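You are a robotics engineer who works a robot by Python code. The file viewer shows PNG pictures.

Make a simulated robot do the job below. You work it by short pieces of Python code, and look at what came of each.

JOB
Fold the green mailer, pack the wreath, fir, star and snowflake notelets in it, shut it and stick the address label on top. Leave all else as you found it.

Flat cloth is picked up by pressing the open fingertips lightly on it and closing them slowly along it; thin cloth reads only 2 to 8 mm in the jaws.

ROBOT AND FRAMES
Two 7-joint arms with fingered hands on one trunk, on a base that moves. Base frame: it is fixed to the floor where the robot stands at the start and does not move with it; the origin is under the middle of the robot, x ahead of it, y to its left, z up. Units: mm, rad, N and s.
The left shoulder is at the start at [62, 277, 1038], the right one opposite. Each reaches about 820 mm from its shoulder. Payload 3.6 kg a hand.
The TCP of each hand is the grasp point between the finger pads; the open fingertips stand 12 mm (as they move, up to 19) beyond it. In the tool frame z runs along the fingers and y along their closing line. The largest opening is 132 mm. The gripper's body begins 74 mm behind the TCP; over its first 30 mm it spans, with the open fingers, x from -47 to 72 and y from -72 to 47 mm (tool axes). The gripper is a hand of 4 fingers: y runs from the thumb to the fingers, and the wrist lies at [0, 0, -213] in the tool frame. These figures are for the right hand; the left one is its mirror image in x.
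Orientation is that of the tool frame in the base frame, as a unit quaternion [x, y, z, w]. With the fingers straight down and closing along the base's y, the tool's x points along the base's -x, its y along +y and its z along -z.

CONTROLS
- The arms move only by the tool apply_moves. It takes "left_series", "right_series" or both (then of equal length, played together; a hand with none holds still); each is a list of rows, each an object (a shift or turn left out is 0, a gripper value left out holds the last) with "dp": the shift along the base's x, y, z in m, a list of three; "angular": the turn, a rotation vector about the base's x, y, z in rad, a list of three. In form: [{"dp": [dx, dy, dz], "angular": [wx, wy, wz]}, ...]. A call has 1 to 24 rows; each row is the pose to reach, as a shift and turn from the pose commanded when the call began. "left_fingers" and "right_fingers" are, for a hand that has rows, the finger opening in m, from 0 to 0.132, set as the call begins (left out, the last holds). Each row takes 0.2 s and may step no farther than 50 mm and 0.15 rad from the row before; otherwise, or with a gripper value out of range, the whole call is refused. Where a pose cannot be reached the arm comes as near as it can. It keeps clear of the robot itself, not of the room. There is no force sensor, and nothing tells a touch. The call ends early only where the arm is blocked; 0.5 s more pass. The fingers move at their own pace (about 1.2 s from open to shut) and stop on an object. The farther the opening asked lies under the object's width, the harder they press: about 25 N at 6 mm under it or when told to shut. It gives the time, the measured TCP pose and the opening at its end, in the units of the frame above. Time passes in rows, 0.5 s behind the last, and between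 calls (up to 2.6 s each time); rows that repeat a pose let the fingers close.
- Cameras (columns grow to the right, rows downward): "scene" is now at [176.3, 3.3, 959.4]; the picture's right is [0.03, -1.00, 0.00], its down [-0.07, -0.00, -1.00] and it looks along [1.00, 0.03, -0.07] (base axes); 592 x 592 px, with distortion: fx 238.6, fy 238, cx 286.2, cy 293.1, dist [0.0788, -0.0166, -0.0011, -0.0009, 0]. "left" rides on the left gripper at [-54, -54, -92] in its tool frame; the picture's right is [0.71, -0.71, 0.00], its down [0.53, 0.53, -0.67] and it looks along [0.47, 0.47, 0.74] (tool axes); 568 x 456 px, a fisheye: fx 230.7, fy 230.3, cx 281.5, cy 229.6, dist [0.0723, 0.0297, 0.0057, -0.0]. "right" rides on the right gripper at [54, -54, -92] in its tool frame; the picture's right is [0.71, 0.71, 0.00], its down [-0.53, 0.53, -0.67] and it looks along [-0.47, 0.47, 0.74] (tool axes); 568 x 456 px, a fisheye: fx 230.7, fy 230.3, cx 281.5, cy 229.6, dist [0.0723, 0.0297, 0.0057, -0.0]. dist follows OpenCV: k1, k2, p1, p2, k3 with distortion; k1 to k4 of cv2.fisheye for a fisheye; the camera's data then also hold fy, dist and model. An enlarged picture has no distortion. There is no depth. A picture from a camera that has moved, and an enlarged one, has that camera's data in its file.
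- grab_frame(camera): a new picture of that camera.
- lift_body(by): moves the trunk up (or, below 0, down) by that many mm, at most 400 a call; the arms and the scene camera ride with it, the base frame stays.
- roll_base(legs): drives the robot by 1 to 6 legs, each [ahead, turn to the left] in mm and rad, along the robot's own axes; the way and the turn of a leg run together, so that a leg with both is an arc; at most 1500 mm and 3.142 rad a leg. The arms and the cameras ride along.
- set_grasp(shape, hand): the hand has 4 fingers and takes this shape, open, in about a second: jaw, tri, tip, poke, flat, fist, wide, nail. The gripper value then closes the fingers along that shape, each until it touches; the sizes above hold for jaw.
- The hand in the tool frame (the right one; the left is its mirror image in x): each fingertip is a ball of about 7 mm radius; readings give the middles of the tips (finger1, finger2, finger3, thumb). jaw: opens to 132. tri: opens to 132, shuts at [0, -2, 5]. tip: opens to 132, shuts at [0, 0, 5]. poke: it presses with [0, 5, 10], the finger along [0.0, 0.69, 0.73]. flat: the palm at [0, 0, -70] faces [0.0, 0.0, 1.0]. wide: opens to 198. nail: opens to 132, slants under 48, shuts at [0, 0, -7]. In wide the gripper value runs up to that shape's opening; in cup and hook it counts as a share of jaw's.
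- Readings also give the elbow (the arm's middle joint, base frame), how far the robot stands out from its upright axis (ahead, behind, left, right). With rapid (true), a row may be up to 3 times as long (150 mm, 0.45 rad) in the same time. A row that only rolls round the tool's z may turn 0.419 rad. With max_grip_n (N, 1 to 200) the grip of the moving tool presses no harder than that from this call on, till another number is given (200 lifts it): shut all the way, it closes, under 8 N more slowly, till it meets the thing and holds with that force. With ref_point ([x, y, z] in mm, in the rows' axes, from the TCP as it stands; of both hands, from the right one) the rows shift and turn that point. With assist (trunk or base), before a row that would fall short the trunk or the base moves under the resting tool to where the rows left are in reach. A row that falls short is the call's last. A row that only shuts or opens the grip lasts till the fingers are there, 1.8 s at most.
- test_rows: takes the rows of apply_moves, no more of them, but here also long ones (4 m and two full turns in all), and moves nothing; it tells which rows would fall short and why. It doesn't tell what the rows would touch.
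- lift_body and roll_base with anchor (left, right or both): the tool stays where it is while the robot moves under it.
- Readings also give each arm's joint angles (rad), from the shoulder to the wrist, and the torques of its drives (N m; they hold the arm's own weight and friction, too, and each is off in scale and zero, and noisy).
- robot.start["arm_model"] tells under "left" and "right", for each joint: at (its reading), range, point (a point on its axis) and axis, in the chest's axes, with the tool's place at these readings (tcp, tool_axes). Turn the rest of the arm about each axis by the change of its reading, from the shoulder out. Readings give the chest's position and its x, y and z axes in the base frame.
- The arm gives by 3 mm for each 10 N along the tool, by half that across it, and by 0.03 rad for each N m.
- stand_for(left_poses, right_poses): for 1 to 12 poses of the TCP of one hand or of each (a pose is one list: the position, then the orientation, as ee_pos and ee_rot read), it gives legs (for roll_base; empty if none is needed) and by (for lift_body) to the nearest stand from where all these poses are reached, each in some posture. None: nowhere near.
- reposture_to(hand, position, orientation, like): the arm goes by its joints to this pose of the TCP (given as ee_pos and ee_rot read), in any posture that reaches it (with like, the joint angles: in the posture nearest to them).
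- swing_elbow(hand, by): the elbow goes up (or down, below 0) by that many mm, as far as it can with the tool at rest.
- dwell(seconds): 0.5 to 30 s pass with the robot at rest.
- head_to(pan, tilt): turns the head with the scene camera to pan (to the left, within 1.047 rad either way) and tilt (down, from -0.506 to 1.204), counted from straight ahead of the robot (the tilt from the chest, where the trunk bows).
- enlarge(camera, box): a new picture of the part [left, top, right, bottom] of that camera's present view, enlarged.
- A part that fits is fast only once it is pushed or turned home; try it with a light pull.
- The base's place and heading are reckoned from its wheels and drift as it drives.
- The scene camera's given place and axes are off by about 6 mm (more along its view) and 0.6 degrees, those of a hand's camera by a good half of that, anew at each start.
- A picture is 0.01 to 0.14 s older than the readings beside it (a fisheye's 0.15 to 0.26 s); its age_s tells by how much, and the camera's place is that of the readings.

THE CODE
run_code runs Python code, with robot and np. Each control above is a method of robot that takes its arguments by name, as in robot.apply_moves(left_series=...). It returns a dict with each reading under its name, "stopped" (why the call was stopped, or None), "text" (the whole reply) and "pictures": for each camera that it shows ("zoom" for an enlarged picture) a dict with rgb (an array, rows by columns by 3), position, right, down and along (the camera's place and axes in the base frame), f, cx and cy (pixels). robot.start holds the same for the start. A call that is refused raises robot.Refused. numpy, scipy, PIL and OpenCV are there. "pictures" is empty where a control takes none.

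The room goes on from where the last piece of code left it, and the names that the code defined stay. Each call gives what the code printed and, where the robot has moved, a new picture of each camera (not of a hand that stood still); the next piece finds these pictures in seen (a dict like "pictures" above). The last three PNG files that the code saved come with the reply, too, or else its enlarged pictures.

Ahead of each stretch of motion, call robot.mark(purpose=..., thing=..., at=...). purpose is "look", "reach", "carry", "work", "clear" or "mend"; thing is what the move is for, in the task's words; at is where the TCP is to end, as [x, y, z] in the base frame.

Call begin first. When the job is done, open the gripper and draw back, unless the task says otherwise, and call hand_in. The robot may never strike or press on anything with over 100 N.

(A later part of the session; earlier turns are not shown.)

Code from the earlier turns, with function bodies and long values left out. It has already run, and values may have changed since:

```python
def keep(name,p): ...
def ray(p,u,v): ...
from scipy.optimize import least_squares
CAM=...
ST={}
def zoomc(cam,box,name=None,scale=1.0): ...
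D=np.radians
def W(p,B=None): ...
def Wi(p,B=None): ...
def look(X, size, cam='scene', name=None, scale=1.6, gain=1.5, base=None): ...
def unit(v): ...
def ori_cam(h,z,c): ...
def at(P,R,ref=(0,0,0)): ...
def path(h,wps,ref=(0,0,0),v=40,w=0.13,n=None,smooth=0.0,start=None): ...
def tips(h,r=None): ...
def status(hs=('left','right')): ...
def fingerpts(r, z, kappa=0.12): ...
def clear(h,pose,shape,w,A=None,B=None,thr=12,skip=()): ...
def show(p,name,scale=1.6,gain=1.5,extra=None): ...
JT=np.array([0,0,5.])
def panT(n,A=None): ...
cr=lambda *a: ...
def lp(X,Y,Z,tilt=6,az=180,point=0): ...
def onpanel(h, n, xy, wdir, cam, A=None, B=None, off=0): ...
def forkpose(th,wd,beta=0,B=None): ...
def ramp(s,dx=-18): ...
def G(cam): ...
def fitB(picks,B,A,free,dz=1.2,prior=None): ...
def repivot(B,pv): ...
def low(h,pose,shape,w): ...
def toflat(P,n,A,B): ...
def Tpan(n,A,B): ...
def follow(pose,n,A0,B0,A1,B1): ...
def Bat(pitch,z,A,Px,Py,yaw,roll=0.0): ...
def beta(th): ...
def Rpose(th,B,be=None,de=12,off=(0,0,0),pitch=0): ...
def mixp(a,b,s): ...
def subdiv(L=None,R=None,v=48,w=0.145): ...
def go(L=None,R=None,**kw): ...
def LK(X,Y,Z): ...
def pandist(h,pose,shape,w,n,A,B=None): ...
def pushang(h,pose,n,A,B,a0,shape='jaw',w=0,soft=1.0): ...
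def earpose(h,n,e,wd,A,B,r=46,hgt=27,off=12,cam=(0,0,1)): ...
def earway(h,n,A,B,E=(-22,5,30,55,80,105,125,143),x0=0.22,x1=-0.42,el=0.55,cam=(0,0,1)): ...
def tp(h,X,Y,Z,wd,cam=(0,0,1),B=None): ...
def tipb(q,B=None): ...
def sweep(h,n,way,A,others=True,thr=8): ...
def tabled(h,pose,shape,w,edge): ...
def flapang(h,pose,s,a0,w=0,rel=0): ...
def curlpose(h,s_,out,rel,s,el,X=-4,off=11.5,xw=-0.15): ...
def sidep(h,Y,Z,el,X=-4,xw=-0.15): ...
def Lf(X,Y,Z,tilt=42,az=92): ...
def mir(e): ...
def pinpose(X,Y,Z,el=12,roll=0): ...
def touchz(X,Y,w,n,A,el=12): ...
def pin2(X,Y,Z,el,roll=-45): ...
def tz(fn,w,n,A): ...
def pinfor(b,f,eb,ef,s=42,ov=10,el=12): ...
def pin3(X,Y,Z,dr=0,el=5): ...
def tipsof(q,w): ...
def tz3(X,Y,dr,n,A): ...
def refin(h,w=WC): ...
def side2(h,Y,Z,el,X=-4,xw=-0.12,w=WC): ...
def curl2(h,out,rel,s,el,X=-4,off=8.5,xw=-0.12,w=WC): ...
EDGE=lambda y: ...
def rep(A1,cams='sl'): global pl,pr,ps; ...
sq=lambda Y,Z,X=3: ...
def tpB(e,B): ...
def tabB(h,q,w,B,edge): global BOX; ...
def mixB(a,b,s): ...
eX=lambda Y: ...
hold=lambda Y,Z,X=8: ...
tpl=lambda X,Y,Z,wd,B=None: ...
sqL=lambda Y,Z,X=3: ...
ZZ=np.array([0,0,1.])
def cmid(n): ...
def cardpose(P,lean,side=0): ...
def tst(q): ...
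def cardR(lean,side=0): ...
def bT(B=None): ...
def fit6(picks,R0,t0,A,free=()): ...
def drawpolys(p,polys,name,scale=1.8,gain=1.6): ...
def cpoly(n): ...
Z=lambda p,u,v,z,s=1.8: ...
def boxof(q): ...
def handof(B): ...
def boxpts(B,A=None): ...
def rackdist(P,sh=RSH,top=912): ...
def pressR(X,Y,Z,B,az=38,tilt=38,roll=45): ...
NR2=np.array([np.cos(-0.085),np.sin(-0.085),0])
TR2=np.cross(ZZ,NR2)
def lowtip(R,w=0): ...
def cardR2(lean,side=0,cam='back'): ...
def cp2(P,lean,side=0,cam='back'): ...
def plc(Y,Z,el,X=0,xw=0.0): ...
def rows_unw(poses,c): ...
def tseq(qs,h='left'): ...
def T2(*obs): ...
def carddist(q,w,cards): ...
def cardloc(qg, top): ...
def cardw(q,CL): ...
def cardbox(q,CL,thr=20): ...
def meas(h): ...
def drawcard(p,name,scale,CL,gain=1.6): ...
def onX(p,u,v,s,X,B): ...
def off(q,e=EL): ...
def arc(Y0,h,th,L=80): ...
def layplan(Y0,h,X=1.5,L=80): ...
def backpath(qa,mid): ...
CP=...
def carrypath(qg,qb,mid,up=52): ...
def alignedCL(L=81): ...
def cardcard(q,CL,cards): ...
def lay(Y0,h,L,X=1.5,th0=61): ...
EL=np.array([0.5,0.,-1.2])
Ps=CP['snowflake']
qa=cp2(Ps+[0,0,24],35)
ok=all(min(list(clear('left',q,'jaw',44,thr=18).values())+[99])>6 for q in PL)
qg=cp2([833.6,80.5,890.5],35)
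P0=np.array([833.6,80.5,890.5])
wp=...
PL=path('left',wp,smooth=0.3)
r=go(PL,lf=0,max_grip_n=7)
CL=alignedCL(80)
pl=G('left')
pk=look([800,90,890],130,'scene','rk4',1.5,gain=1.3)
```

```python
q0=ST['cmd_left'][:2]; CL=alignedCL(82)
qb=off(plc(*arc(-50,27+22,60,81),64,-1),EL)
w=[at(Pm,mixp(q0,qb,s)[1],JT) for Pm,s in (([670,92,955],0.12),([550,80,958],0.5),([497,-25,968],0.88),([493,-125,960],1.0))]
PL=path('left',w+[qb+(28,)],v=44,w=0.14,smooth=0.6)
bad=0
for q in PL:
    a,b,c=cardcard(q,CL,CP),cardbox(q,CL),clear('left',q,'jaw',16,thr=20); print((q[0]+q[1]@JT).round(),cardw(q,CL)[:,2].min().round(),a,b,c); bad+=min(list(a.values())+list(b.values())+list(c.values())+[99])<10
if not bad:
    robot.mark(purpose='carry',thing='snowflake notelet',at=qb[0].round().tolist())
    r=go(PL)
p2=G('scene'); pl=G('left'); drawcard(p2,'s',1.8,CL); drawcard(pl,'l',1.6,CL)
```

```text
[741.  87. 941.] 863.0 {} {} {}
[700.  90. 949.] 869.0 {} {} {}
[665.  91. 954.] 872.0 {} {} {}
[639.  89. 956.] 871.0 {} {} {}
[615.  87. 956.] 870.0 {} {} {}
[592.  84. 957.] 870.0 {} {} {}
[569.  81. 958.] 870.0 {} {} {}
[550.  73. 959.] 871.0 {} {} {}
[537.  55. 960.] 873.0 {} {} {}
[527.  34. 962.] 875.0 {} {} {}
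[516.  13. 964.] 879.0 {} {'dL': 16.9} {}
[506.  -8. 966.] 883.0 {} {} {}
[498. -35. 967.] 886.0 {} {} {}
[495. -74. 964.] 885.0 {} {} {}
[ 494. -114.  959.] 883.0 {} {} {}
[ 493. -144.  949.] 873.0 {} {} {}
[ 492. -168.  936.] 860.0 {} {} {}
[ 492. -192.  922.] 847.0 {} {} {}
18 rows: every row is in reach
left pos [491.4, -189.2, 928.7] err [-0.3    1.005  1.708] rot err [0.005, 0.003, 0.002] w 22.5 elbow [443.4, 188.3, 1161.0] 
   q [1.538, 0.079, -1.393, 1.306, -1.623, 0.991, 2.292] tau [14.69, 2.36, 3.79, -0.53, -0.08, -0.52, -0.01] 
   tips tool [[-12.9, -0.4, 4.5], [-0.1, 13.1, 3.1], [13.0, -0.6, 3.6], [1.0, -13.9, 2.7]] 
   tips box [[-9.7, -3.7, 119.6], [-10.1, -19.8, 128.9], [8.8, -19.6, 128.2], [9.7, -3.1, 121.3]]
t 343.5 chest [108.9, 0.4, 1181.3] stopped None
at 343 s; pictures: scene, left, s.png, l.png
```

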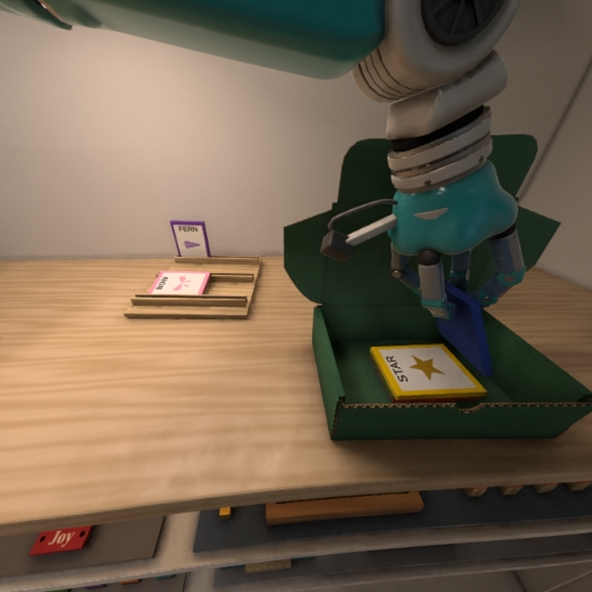

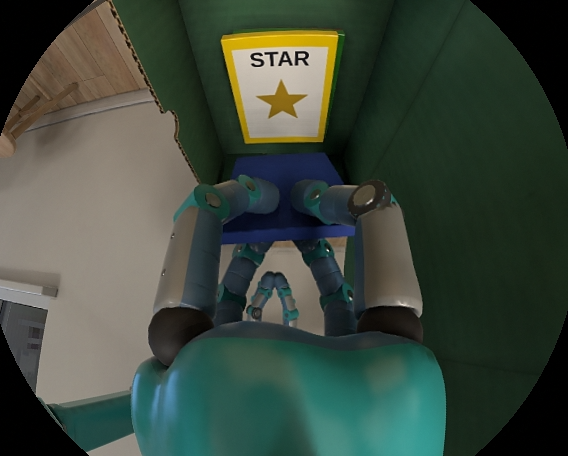

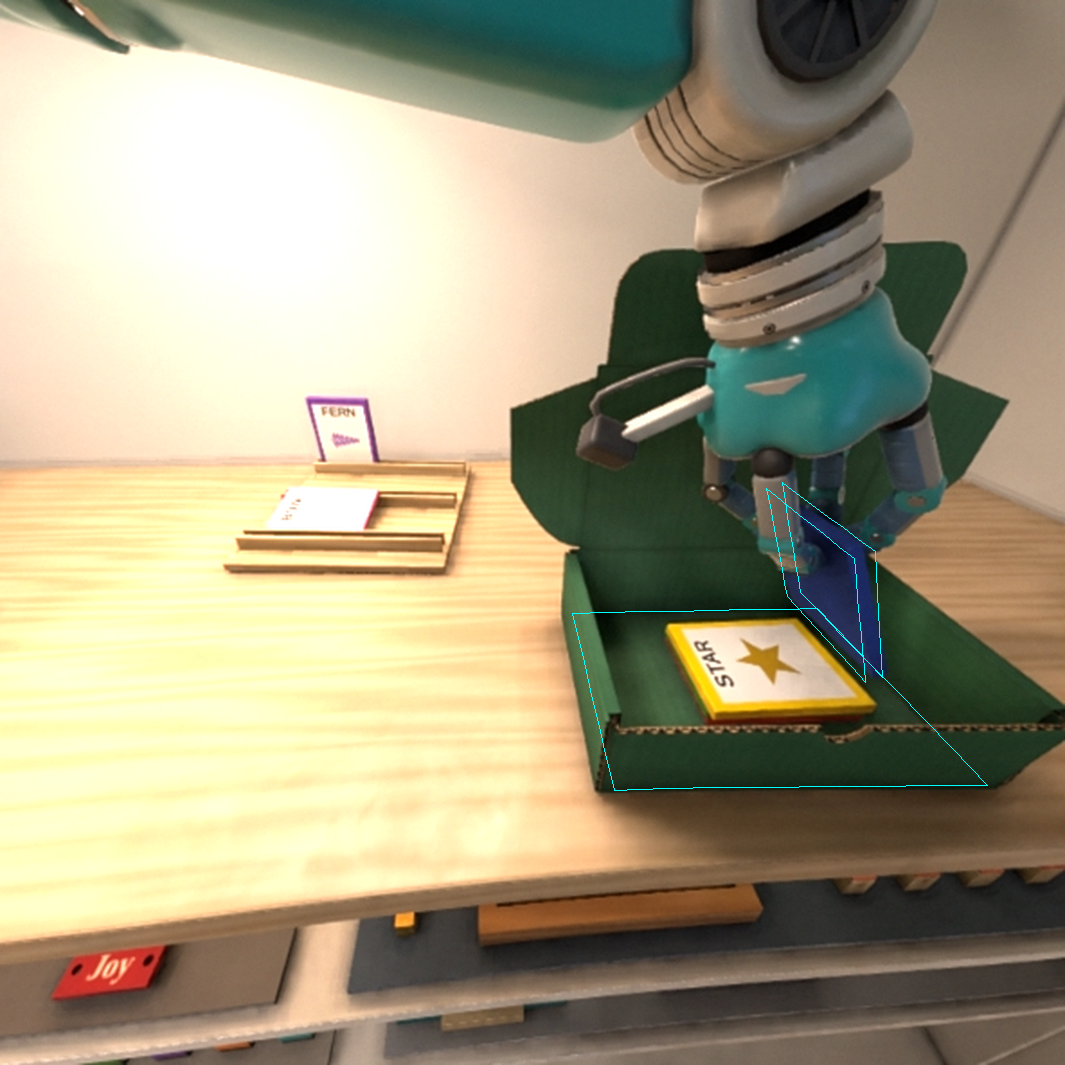

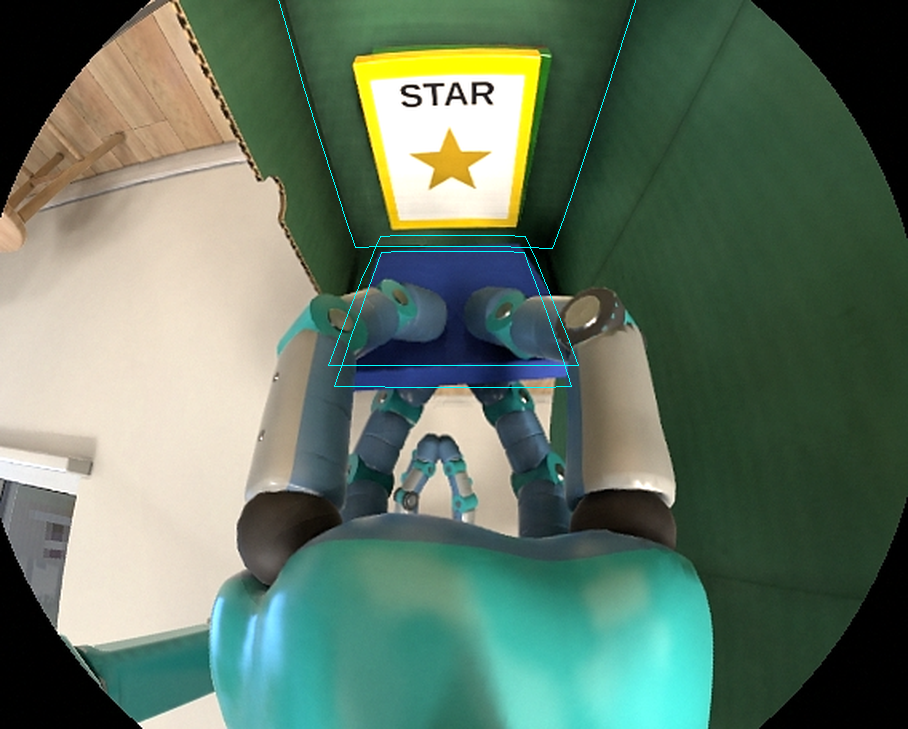

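```python
EL=np.array([0.3,-0.5,-1.5])
robot.mark(purpose='carry',thing='snowflake notelet',at=plc(-50+90,53,65)[0].round().tolist())
r=lay(-50.5,27,82,X=-0.5,th0=60)
G('scene'); pk=look(W([0,0,30]),240,'scene','pk6',1.6,gain=2.0)
pk2=look([720,150,830],170,'scene','rk7',1.8,gain=1.3)
```

```text
[{}, {}, {}] [{}, {}, {}, {'spL:f1': 8.9, 'spL:th': 8.9, 'inL:f1': 8.9, 'inL:th': 8.9}]
6 rows: every row is in reach
err [ 0.7 -2.1  2.8]
2 rows: every row is in reach
41.3
5 rows: every row is in reach
left pos [492.8, -137.5, 859.6] err [0.8   0.387 2.568] rot err [-0.003, -0.001, 0.001] w 41.6 elbow [450.0, 230.5, 1127.7] 
   q [1.403, 0.183, -1.497, 1.417, -1.73, 0.897, 2.299] tau [14.34, 2.64, 3.7, 0.49, -0.11, -0.39, 0.06] 
   tips tool [[-27.6, 0.1, 5.3], [0.4, 26.9, 5.2], [27.2, 0.0, 4.8], [-0.1, -28.1, 4.9]] 
   tips box [[-19.0, 56.8, 45.5], [-18.1, 21.8, 62.1], [19.9, 22.1, 62.5], [20.4, 57.5, 45.7]]
t 348.1 chest [108.9, 0.1, 1181.3] stopped None
at 348 s; pictures: scene, left, pk6.png, rk7.png
```

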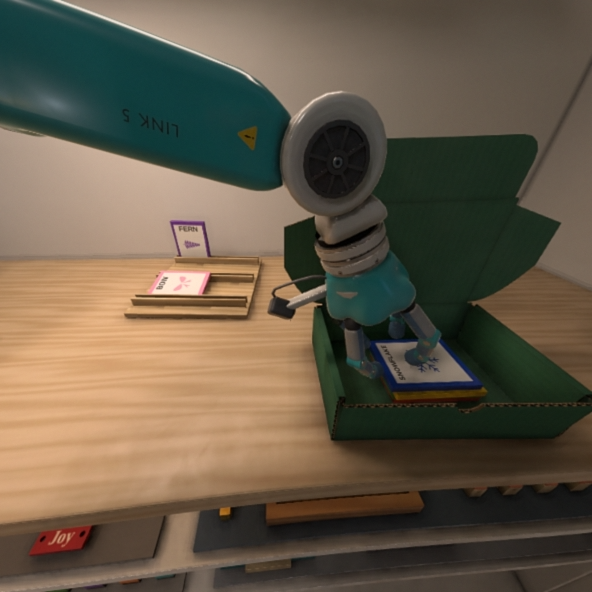

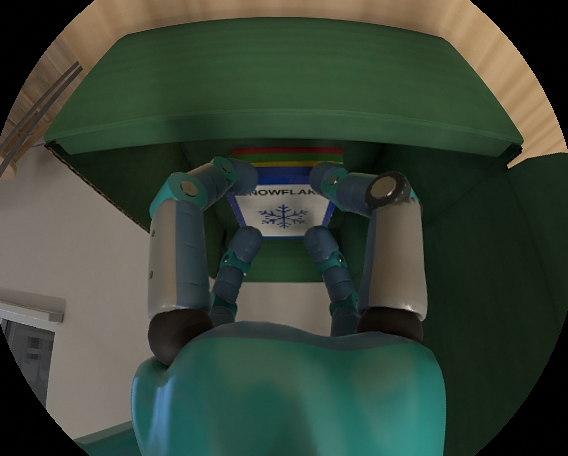

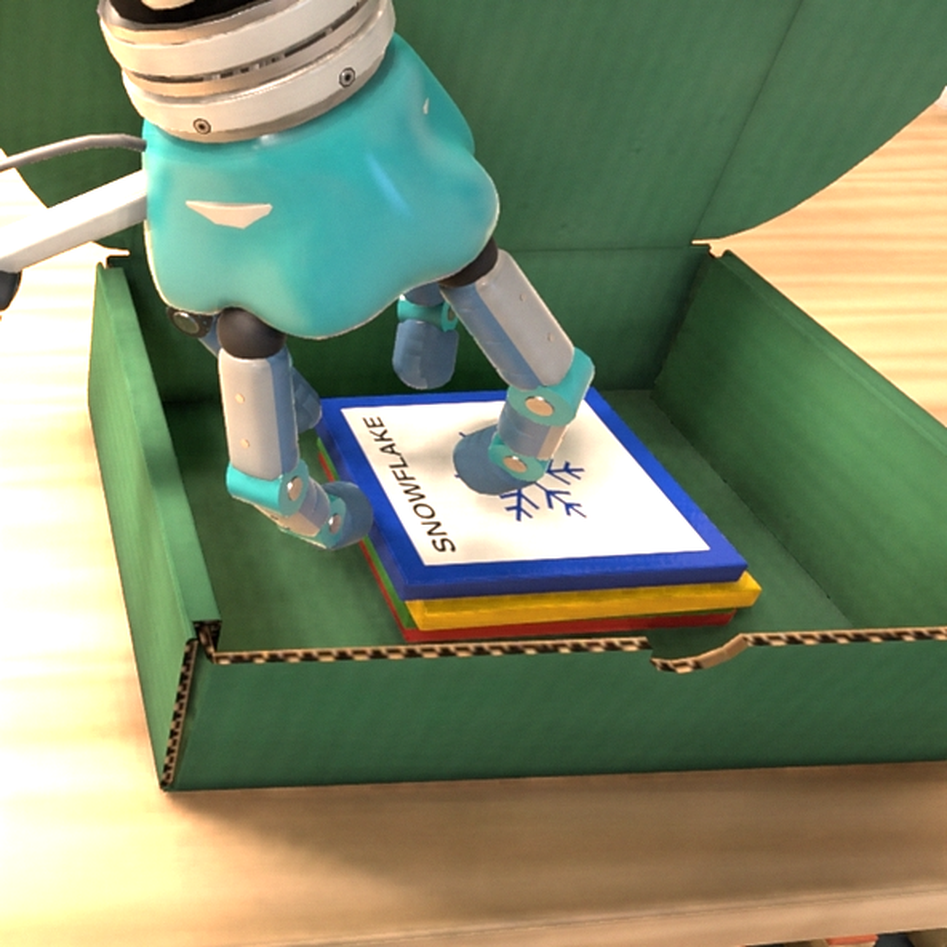

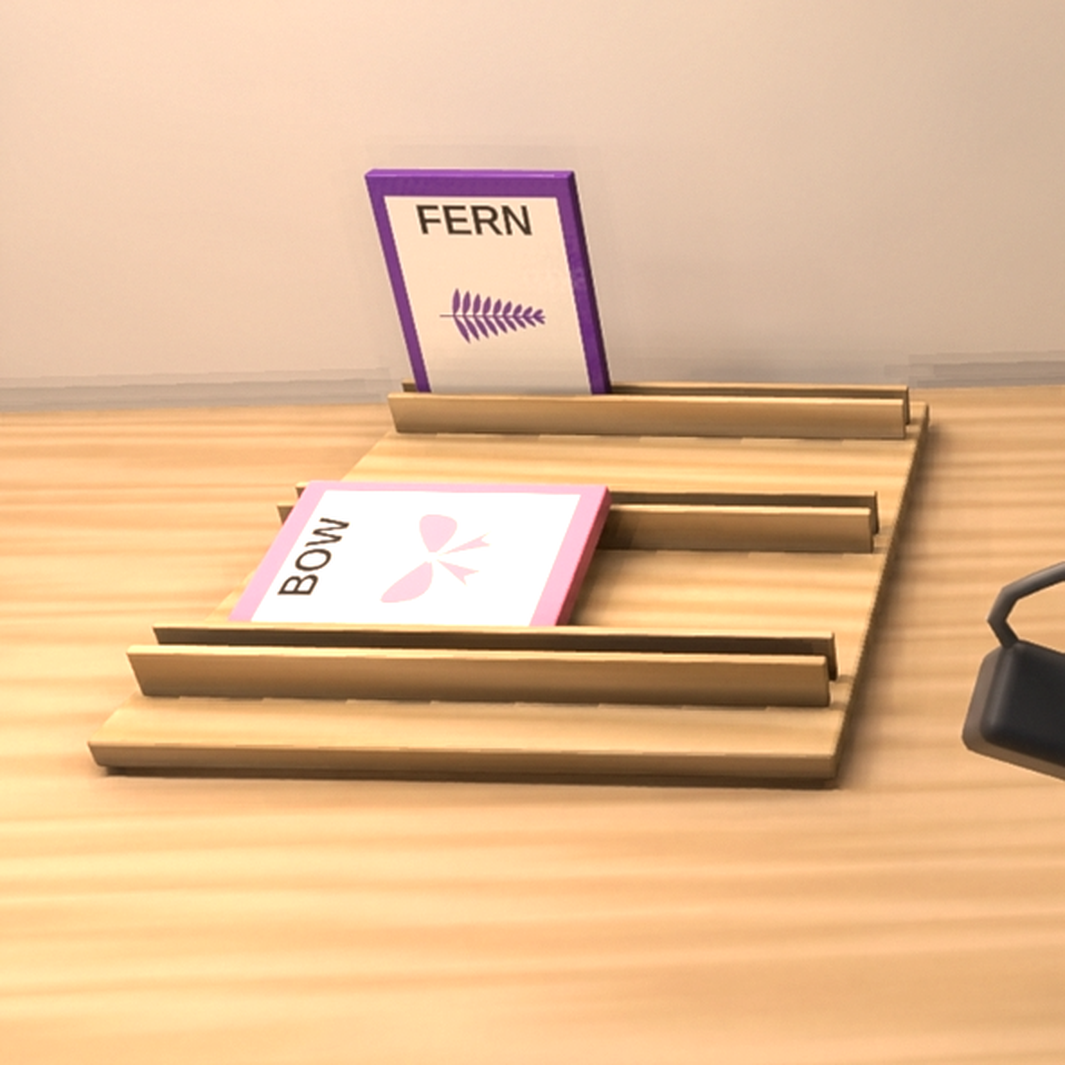

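```python
print([Wi(Z(pk,u,v,838.3,1.6)).round(1) for u,v in ((320,399),(592,388),(747,566),(407,584))])
for n,(u,v,z) in dict(FL=(89,744,810),FR=(836,757,810),BR=(926,404,810),r1L=(127,651,825.5),r1R=(825,657,825.5),r1bL=(155,626,825.5),r1bR=(833,633,825.5),r2L=(278,508,825.5),r2R=(869,508,825.5),bFL=(309,481,835.5),bFR=(609,487,835.5),bL=(230,620,821),bR=(556,625,821),fernL=(365,179,909),fernR=(568,181,909)).items(): print(n,Z(pk2,u,v,z).round(1))
print(fingerpts(96,-9),fingerpts(57,5),fingerpts(68,5))
```

```text
[array([31.1, 45.1, 37.3]), array([ 32.8, -49.1,  37.3]), array([-38.9, -50.6,  37.3]), array([-40.7,  46.1,  37.3])]
FL [638. 249. 810.]
FR [624.2  41.6 810. ]
BR [862.5  26.8 810. ]
r1L [661.3 245.  825.5]
r1R [651.   45.9 825.5]
r1bL [674.7 243.4 825.5]
r1bR [663.7  44.9 825.5]
r2L [748.6 237.5 825.5]
r2R [742.   40.1 825.5]
bFL [748.3 224.6 835.5]
bFR [740.6 124.7 835.5]
bL [684.6 227.4 821. ]
bR [678.3 129.2 821. ]
fernL [842.  221.5 909. ]
fernR [837.8 148.8 909. ]
[[ 36.    -75.   ]
 [ 69.065 -47.51 ]
 [ 85.395 -24.765]
 [ 96.     -9.   ]] [[ 36.    -75.   ]
 [ 63.035 -41.562]
 [ 60.477 -13.679]
 [ 57.      5.   ]] [[ 36.    -75.   ]
 [ 63.246 -41.733]
 [ 66.832 -13.964]
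 [ 68.      5.   ]]
at 348 s; pictures: none, as the robot has not moved
```

```python
yb=-0.075; NB=np.array([np.cos(yb),np.sin(yb),0]); TB=np.cross(ZZ,NB)
def tipR(t,lean=0):
    t=unit(t); n=np.cross(t,ZZ); z=-(np.cos(D(lean))*ZZ-np.sin(D(lean))*n); return np.c_[np.cross(t,z),t,z]
Pb=np.array([706,177.5,823.]); qb0=at(Pb,tipR(TB,6),JT); qba=at(Pb+[-3,0,52],tipR(TB,6),JT)
Pc=W([-58,92,72.5]); qc=at(Pc,tipR([0,1,0],0),JT)
def endp(P,el,az=0): e=D(el); wd=np.array([-np.sin(D(az))*np.cos(e),np.cos(D(az))*np.cos(e),np.sin(e)]); return at(P,ori_cam('left',-wd,[1,0,0]),JT)
qf=endp(Pc+[0,35,0],10); qins=cp2([658,94,895],0,cam='right'); q0=ST['cmd_left'][:2]
print(qba[1]@unit([-1,-1,0]))
seq=[at([497,-30,935],mixp(q0,qba,0.2)[1],JT),at([560,100,945],mixp(q0,qba,0.6)[1],JT),qba,qb0,qba,(qc[0]+[0,0,40],qc[1]),qc,(qc[0]+[0,40,50],qc[1]),(qf[0]+[0,50,20],mixp(qc,qf,0.5)[1]),(qf[0]+[0,45,0],qf[1]),qf,(qf[0]+[0,60,60],mixp(qf,qins,0.3)[1]),(qins[0]+[-60,0,50],mixp(qf,qins,0.7)[1]),qins]
print(tseq(seq))
print(clear('left',qc,'tip',118,thr=25),clear('left',qf,'jaw',42,thr=25))
print(qf[0]-213*qf[1][:,2])
```

```text
[ 0.648 -0.758  0.074]
every row is in reach
{'front:th': 11.5, 'ebL:f1': 22.0, 'outL:f1': 20.8, 'spL:f1': 16.9, 'inL:f1': 16.9} {'front:f2': 11.6, 'front:f3': 22.8, 'efL:f1': 11.4, 'efL:f2': 11.6, 'efL:f3': 24.8, 'efL:th': 24.8, 'outL:f1': 8.9, 'outL:f2': 9.9, 'outL:f3': 20.2, 'outL:th': 19.6, 'spL:f1': 13.2, 'spL:f2': 15.4, 'spL:f3': 21.2, 'spL:th': 19.6, 'inL:f1': 14.9, 'inL:f2': 17.1, 'inL:f3': 23.8, 'inL:th': 22.3}
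[434.2   162.688 911.355]
at 348 s; pictures: scene
```

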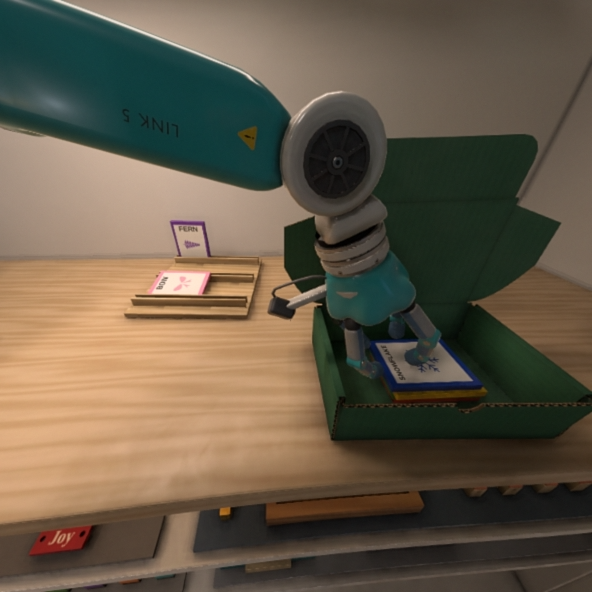

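```python
PL=backpath(qba,[([497,-30,935],0.15),([555,95,940],0.55),([650,160,915],0.92)])
CP['fern']=np.array([843,185,909.])
for q in PL: print((q[0]+q[1]@JT).round(),carddist(q,44,CP),clear('left',q,'jaw',44,thr=18))
robot.mark(purpose='mend',thing='bow notelet',at=qba[0].round().tolist())
r=go(PL,quiet=True)
r=robot.set_grasp(shape='tip',hand='left'); ST['r']=r; status(['left'])
pl=G('left')
def bowpoly(C,t=TB,sl=12.5):
    n=np.cross(t,ZZ); wv=np.cos(D(sl))*n+np.sin(D(sl))*ZZ; up=np.cross(wv,t); return [C+a*50*t+b*37.5*wv+4.5*up for a,b in ((1,1),(1,-1),(-1,-1),(-1,1))]
drawpolys(pl,[bowpoly(Pb)],'l',1.6,1.2)
G('scene'); pk2=look([720,150,830],170,'scene','rk7',1.8,gain=1.1)
```

```text
[ 492. -137.  873.] {} {}
[ 493. -123.  897.] {} {}
[494. -90. 914.] {} {}
[496. -52. 927.] {} {'dL:th': 14.3}
[501. -23. 934.] {} {}
[509.  -3. 936.] {} {}
[518.  15. 937.] {} {}
[526.  33. 938.] {} {}
[535.  52. 938.] {} {}
[543.  70. 939.] {} {}
[552.  87. 939.] {} {}
[565. 101. 937.] {} {}
[579. 112. 934.] {} {}
[594. 122. 930.] {} {}
[609. 132. 926.] {} {}
[624. 143. 922.] {} {}
[640. 153. 917.] {} {}
[658. 162. 908.] {} {}
[680. 170. 892.] {} {}
[703. 178. 875.] {} {}
20 rows: every row is in reach
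left pos [701.6, 177.6, 882.1] err [-0.879  0.061  2.127] rot err [-0.0, 0.001, 0.007] w 130.4 elbow [451.7, 345.3, 1163.4] 
   q [1.4, 0.571, -1.456, 1.045, -1.609, 1.246, -0.88] tau [17.41, 4.72, 2.86, -0.85, -0.08, -0.17, 0.0] 
   tips tool [[-93.2, 0.3, -6.4], [-0.3, 70.5, 5.4], [93.8, 0.5, -6.7], [0.0, -72.1, 5.1]] 
   tips box [[301.2, 350.6, 97.2], [215.1, 426.9, 75.7], [115.7, 363.5, 78.0], [205.0, 284.6, 76.1]]
t 353.6 chest [110.3, -0.6, 1183.9] stopped None
at 354 s; pictures: scene, left, l.png, rk7.png
```

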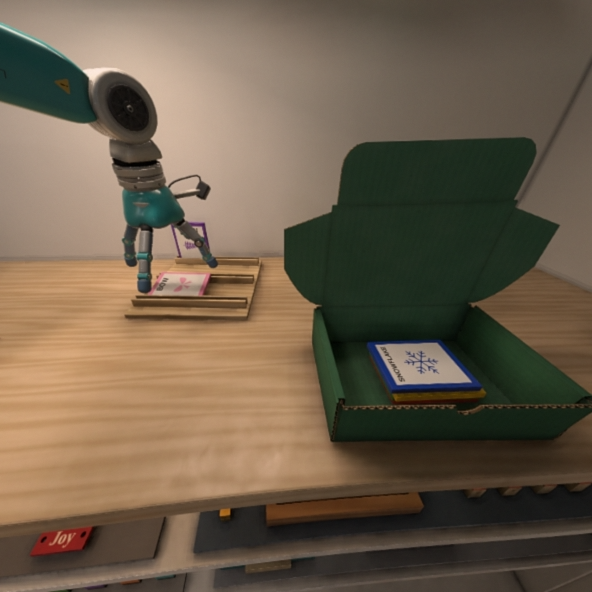

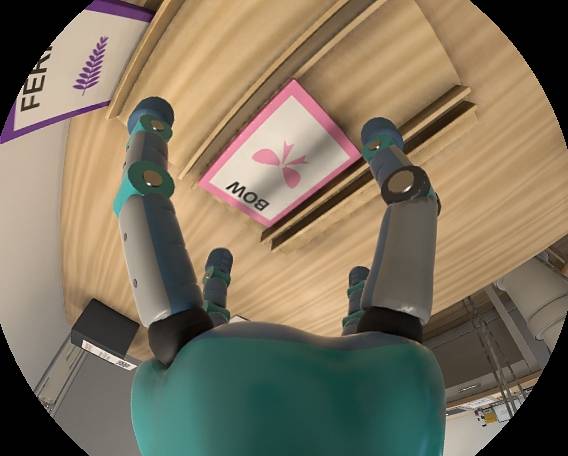

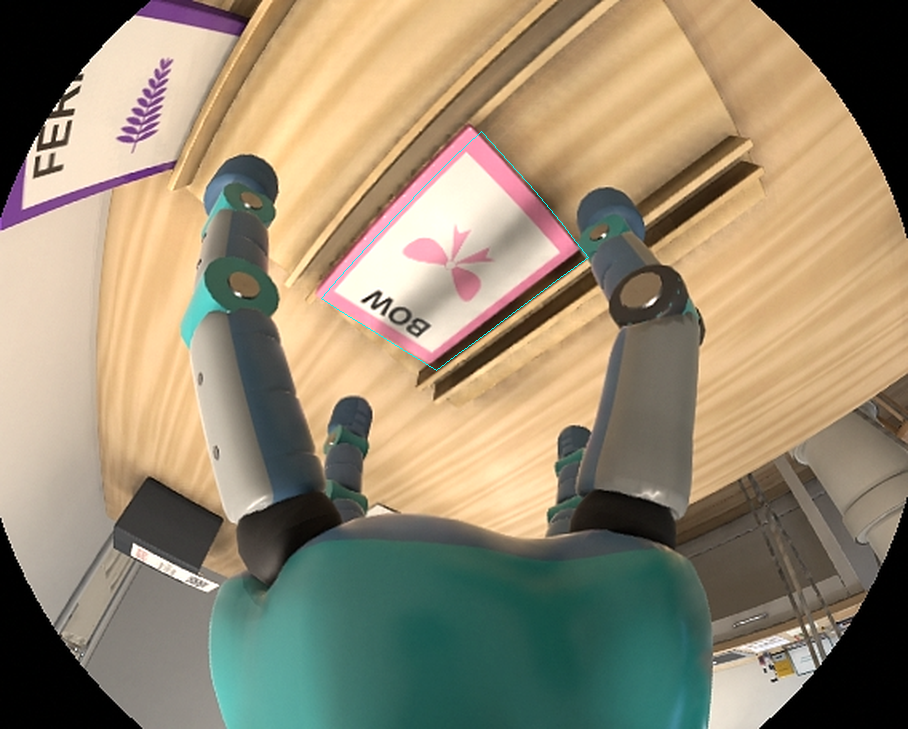

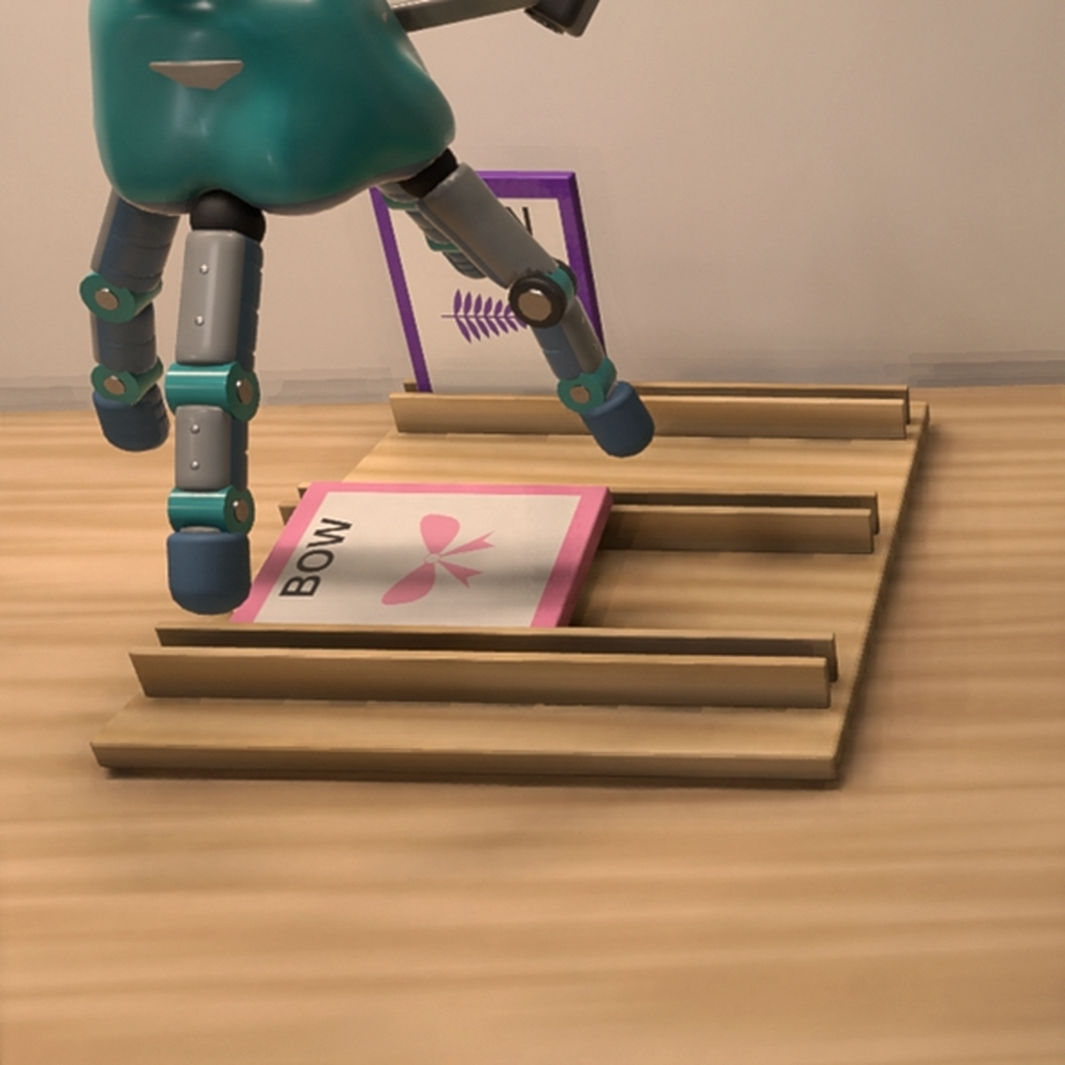

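```python
pb=zoomc('left',[180,60,380,260],'bw',1.6); show(pb,'b',1.6,gain=1.0)
def resb(x):
    P=bowpoly(x[:3],np.array([-np.sin(x[3]),np.cos(x[3]),0]),x[4]); r=[]
    for p,u,v,s,k,w in OB:
        o,d=ray(p,(u+.5)/s-.5,(v+.5)/s-.5); r+=list(w*((P[k]-o)-d*((P[k]-o)@d)))
    return np.array(r+[0.3*(x[4]-12.5)])
OB=[(pl,320,294,1.6,0,1),(pl,432,362,1.6,1,1),(pl,581,248,1.6,2,1),(pl,473,128,1.6,3,1),(pk2,311,483,1.8,0,0.5),(pk2,611,488,1.8,3,0.5)]
s=least_squares(resb,[708,177,823,-0.07,12.5],x_scale=[1,1,1,.01,1]); print(s.x,np.linalg.norm(s.fun[:-1].reshape(-1,3),axis=1))
```

```text
[709.367 177.779 819.848  -0.068  14.959] [1.156 0.541 0.216 0.718 0.651 0.674]
at 354 s; pictures: b.png
```

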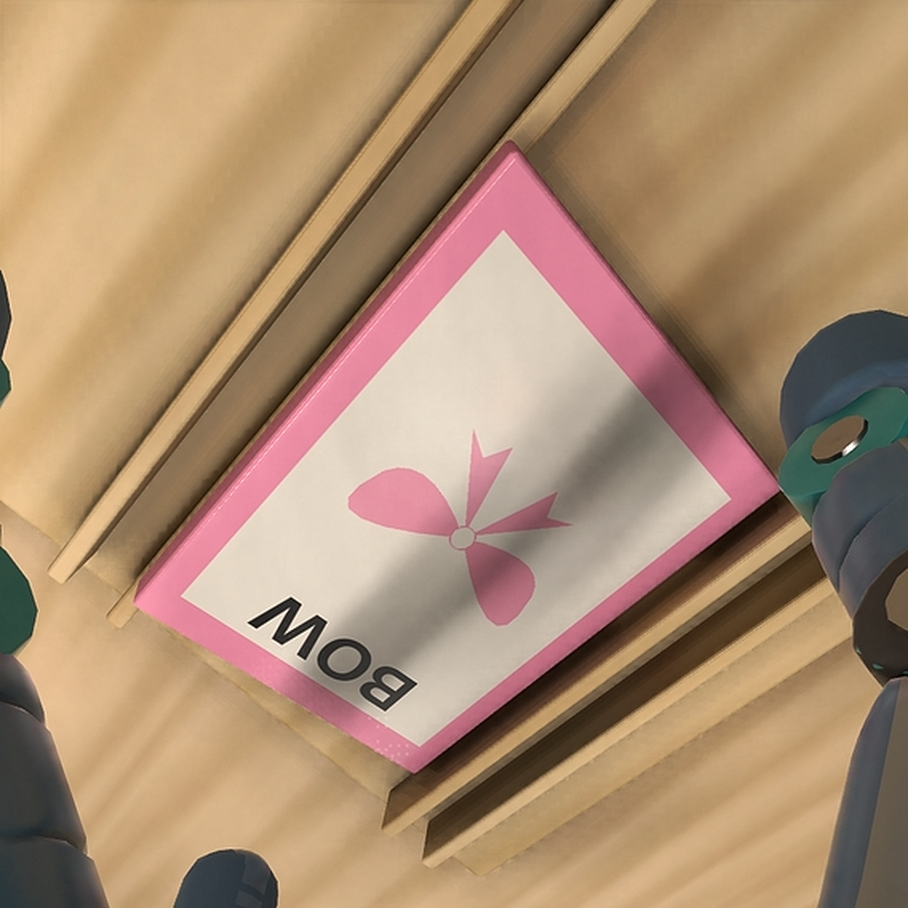

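```python
yb=-0.068; TB=np.array([-np.sin(yb),np.cos(yb),0]); Pb=np.array([709.4,177.8,821.2])
qb0=at(Pb+[0.8,0,-1.5],tipR(TB,6),JT)
robot.mark(purpose='mend',thing='bow notelet',at=qb0[0].round().tolist())
r=go(path('left',[at(Pb+[0,0,16],qb0[1],JT)+(18,),qb0+(8,)],smooth=0.3),lf=118,max_grip_n=200,quiet=True); print(tips('left').round(1))
T=tips('left'); c=(T[1]+T[3])/2; print(c-Pb)
if np.abs(c-Pb).max()<2.2:
    r=go([qb0],lf=0,max_grip_n=7); print(tips('left').round(1))
pl=G('left'); show(pl,'l',1.6,gain=1.1); G('scene'); pk2=look([720,170,830],150,'scene','rk7',1.6,gain=1.2)
```

```text
5 rows: every row is in reach
[[801.4 171.4 841.5]
 [714.5 241.7 819.9]
 [616.1 184.2 821.8]
 [705.6 112.9 820.1]]
[ 0.65  -0.483 -1.181]
1 rows: every row is in reach
left pos [709.6, 177.8, 825.5] err [-0.079 -0.036  0.827] rot err [-0.002, 0.001, -0.0] w 94.1 elbow [452.9, 319.4, 1130.0] 
   q [1.325, 0.457, -1.47, 0.846, -1.625, 1.168, -0.976] tau [17.43, 4.39, 2.16, -0.7, -0.1, -0.19, 0.0] 
   tips tool [[-88.1, 0.1, -2.7], [0.4, 52.2, 4.9], [86.4, -0.4, -0.8], [0.0, -55.6, 5.2]] 
   tips box [[304.5, 351.0, 36.3], [221.1, 408.9, 19.5], [131.6, 362.2, 16.3], [214.1, 301.3, 19.5]]
t 356.8 chest [110.3, -0.6, 1183.9] stopped None
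[[796.7 172.  837.3]
 [713.3 229.9 820.5]
 [623.8 183.2 817.3]
 [706.3 122.3 820.5]]
at 357 s; pictures: scene, left, l.png, rk7.png
```

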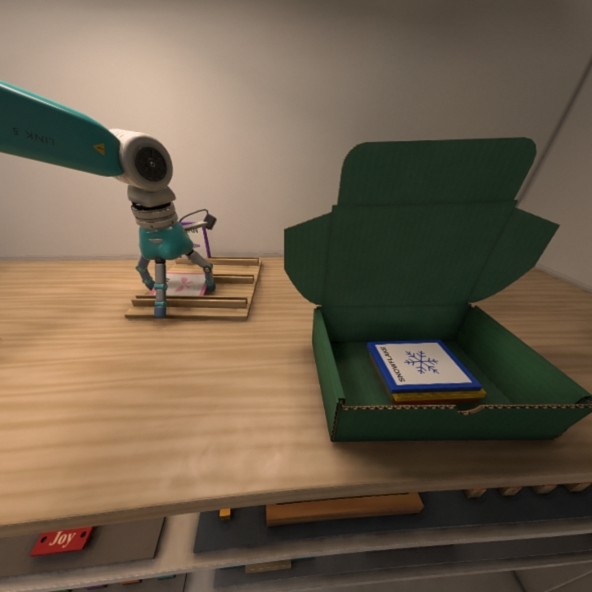

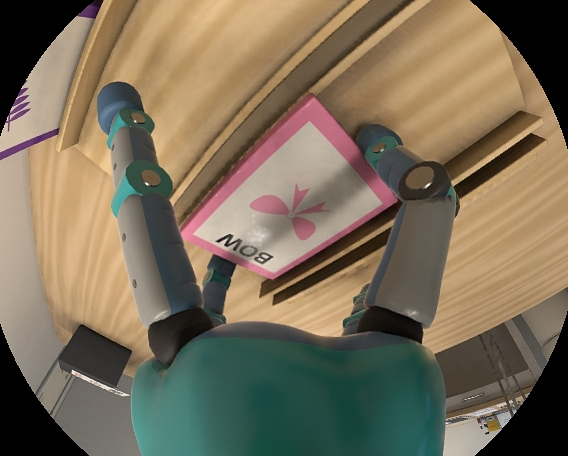

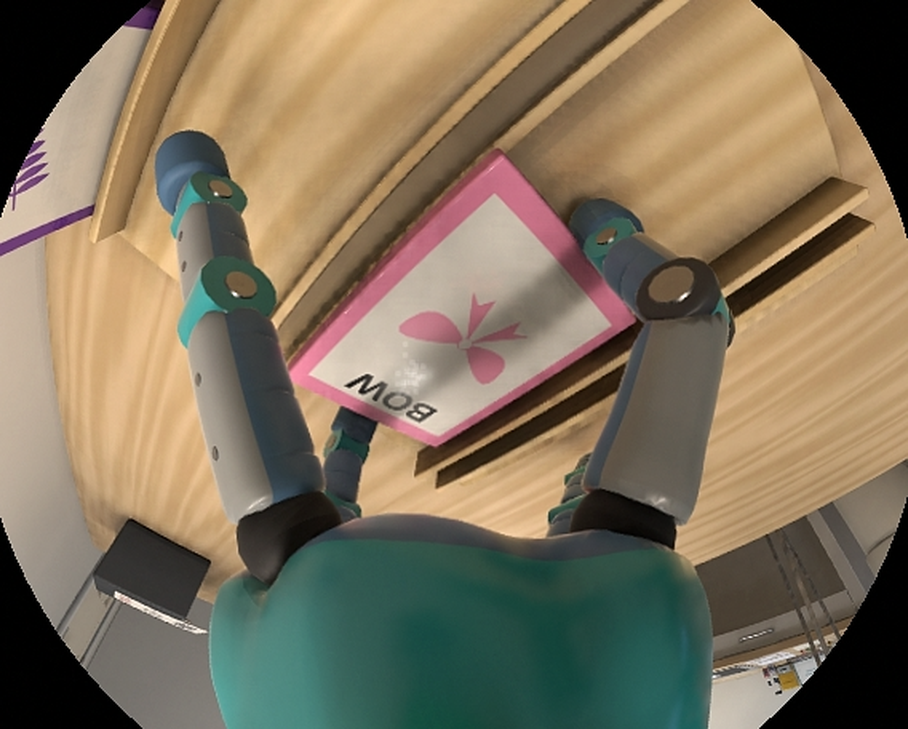

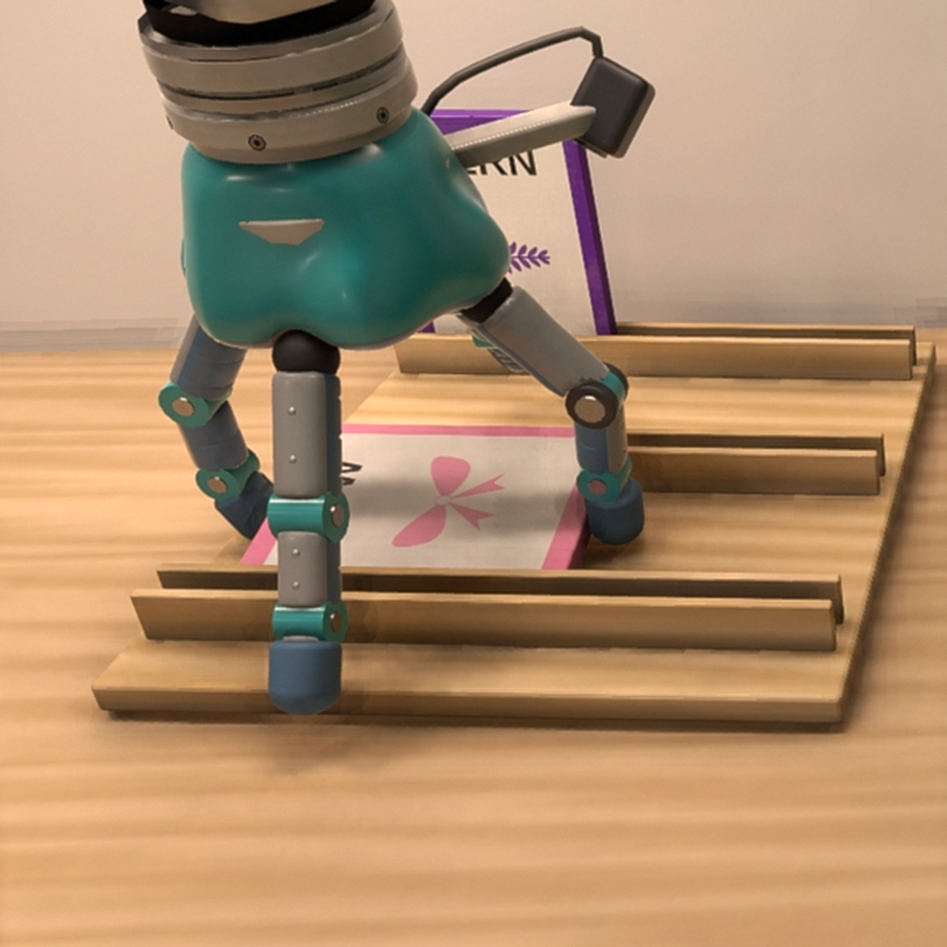

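```python
Pc=W([-58,92,72.5]); Rc=tipR([0,1,0],-1.5); qca=at(Pc+[0,1.5,22],Rc,JT)
w=[(qb0[0]+np.array([0,0,14.]),qb0[1],7),(qb0[0]+np.array([-6,0,50.]),qb0[1],20),at([560,130,900],mixp(qb0,qca,0.5)[1],JT),at([450,10,908],Rc,JT),qca+(25,)]
PL=path('left',w,v=36,smooth=0.7)
for q in PL: print((q[0]+q[1]@JT).round(),carddist(q,100,CP),clear('left',q,'tip',100,thr=25))
ok=all(min(list(clear('left',q,'tip',100,thr=18).values())+[99])>10 for q in PL)
robot.mark(purpose='mend',thing='bow notelet',at=qca[0].round().tolist())
if ok: r=go(PL)
p2=G('scene'); pl=G('left'); m=meas('left'); C=m[0]+m[1]@JT+[0,0,0.7]
drawpolys(p2,[bowpoly(C,np.array([0,1.,0]),5)],'s',1.8,1.5); drawpolys(pl,[bowpoly(C,np.array([0,1.,0]),5)],'l',1.6,1.2)
```

```text
[710. 178. 827.] {} {}
[709. 178. 836.] {} {}
[706. 177. 852.] {} {}
[695. 174. 867.] {} {}
[669. 166. 877.] {} {}
[637. 155. 884.] {} {}
[604. 144. 891.] {} {}
[572. 132. 897.] {} {}
[545. 112. 901.] {} {}
[521.  87. 903.] {} {}
[497.  61. 905.] {} {'dL:cam': 21.6}
[474.  36. 906.] {} {}
[455.  10. 907.] {} {}
[446. -14. 905.] {} {'dL:f1': 19.3}
[442. -38. 902.] {} {'dL:f1': 21.4}
[438. -62. 899.] {} {}
[434. -86. 896.] {} {}
17 rows: every row is in reach
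left pos [435.1, -85.1, 901.7] err [0.769 0.4   1.202] rot err [0.002, 0.004, 0.008] w 100.5 elbow [450.2, 195.6, 1170.8] 
   q [1.559, 0.126, -1.463, 1.534, -1.618, 1.384, 0.141] tau [13.54, 3.32, 3.89, -0.06, -0.14, -0.2, 0.06] 
   tips tool [[-79.0, -0.2, 3.6], [0.4, 52.2, 4.9], [80.1, -0.2, 2.9], [0.0, -55.6, 5.2]] 
   tips box [[21.8, 94.3, 94.7], [-58.1, 146.1, 95.9], [-137.2, 93.1, 100.2], [-56.8, 38.3, 95.4]]
t 360.7 chest [110.3, 1.0, 1182.4] stopped None
at 361 s; pictures: scene, left, s.png, l.png
```

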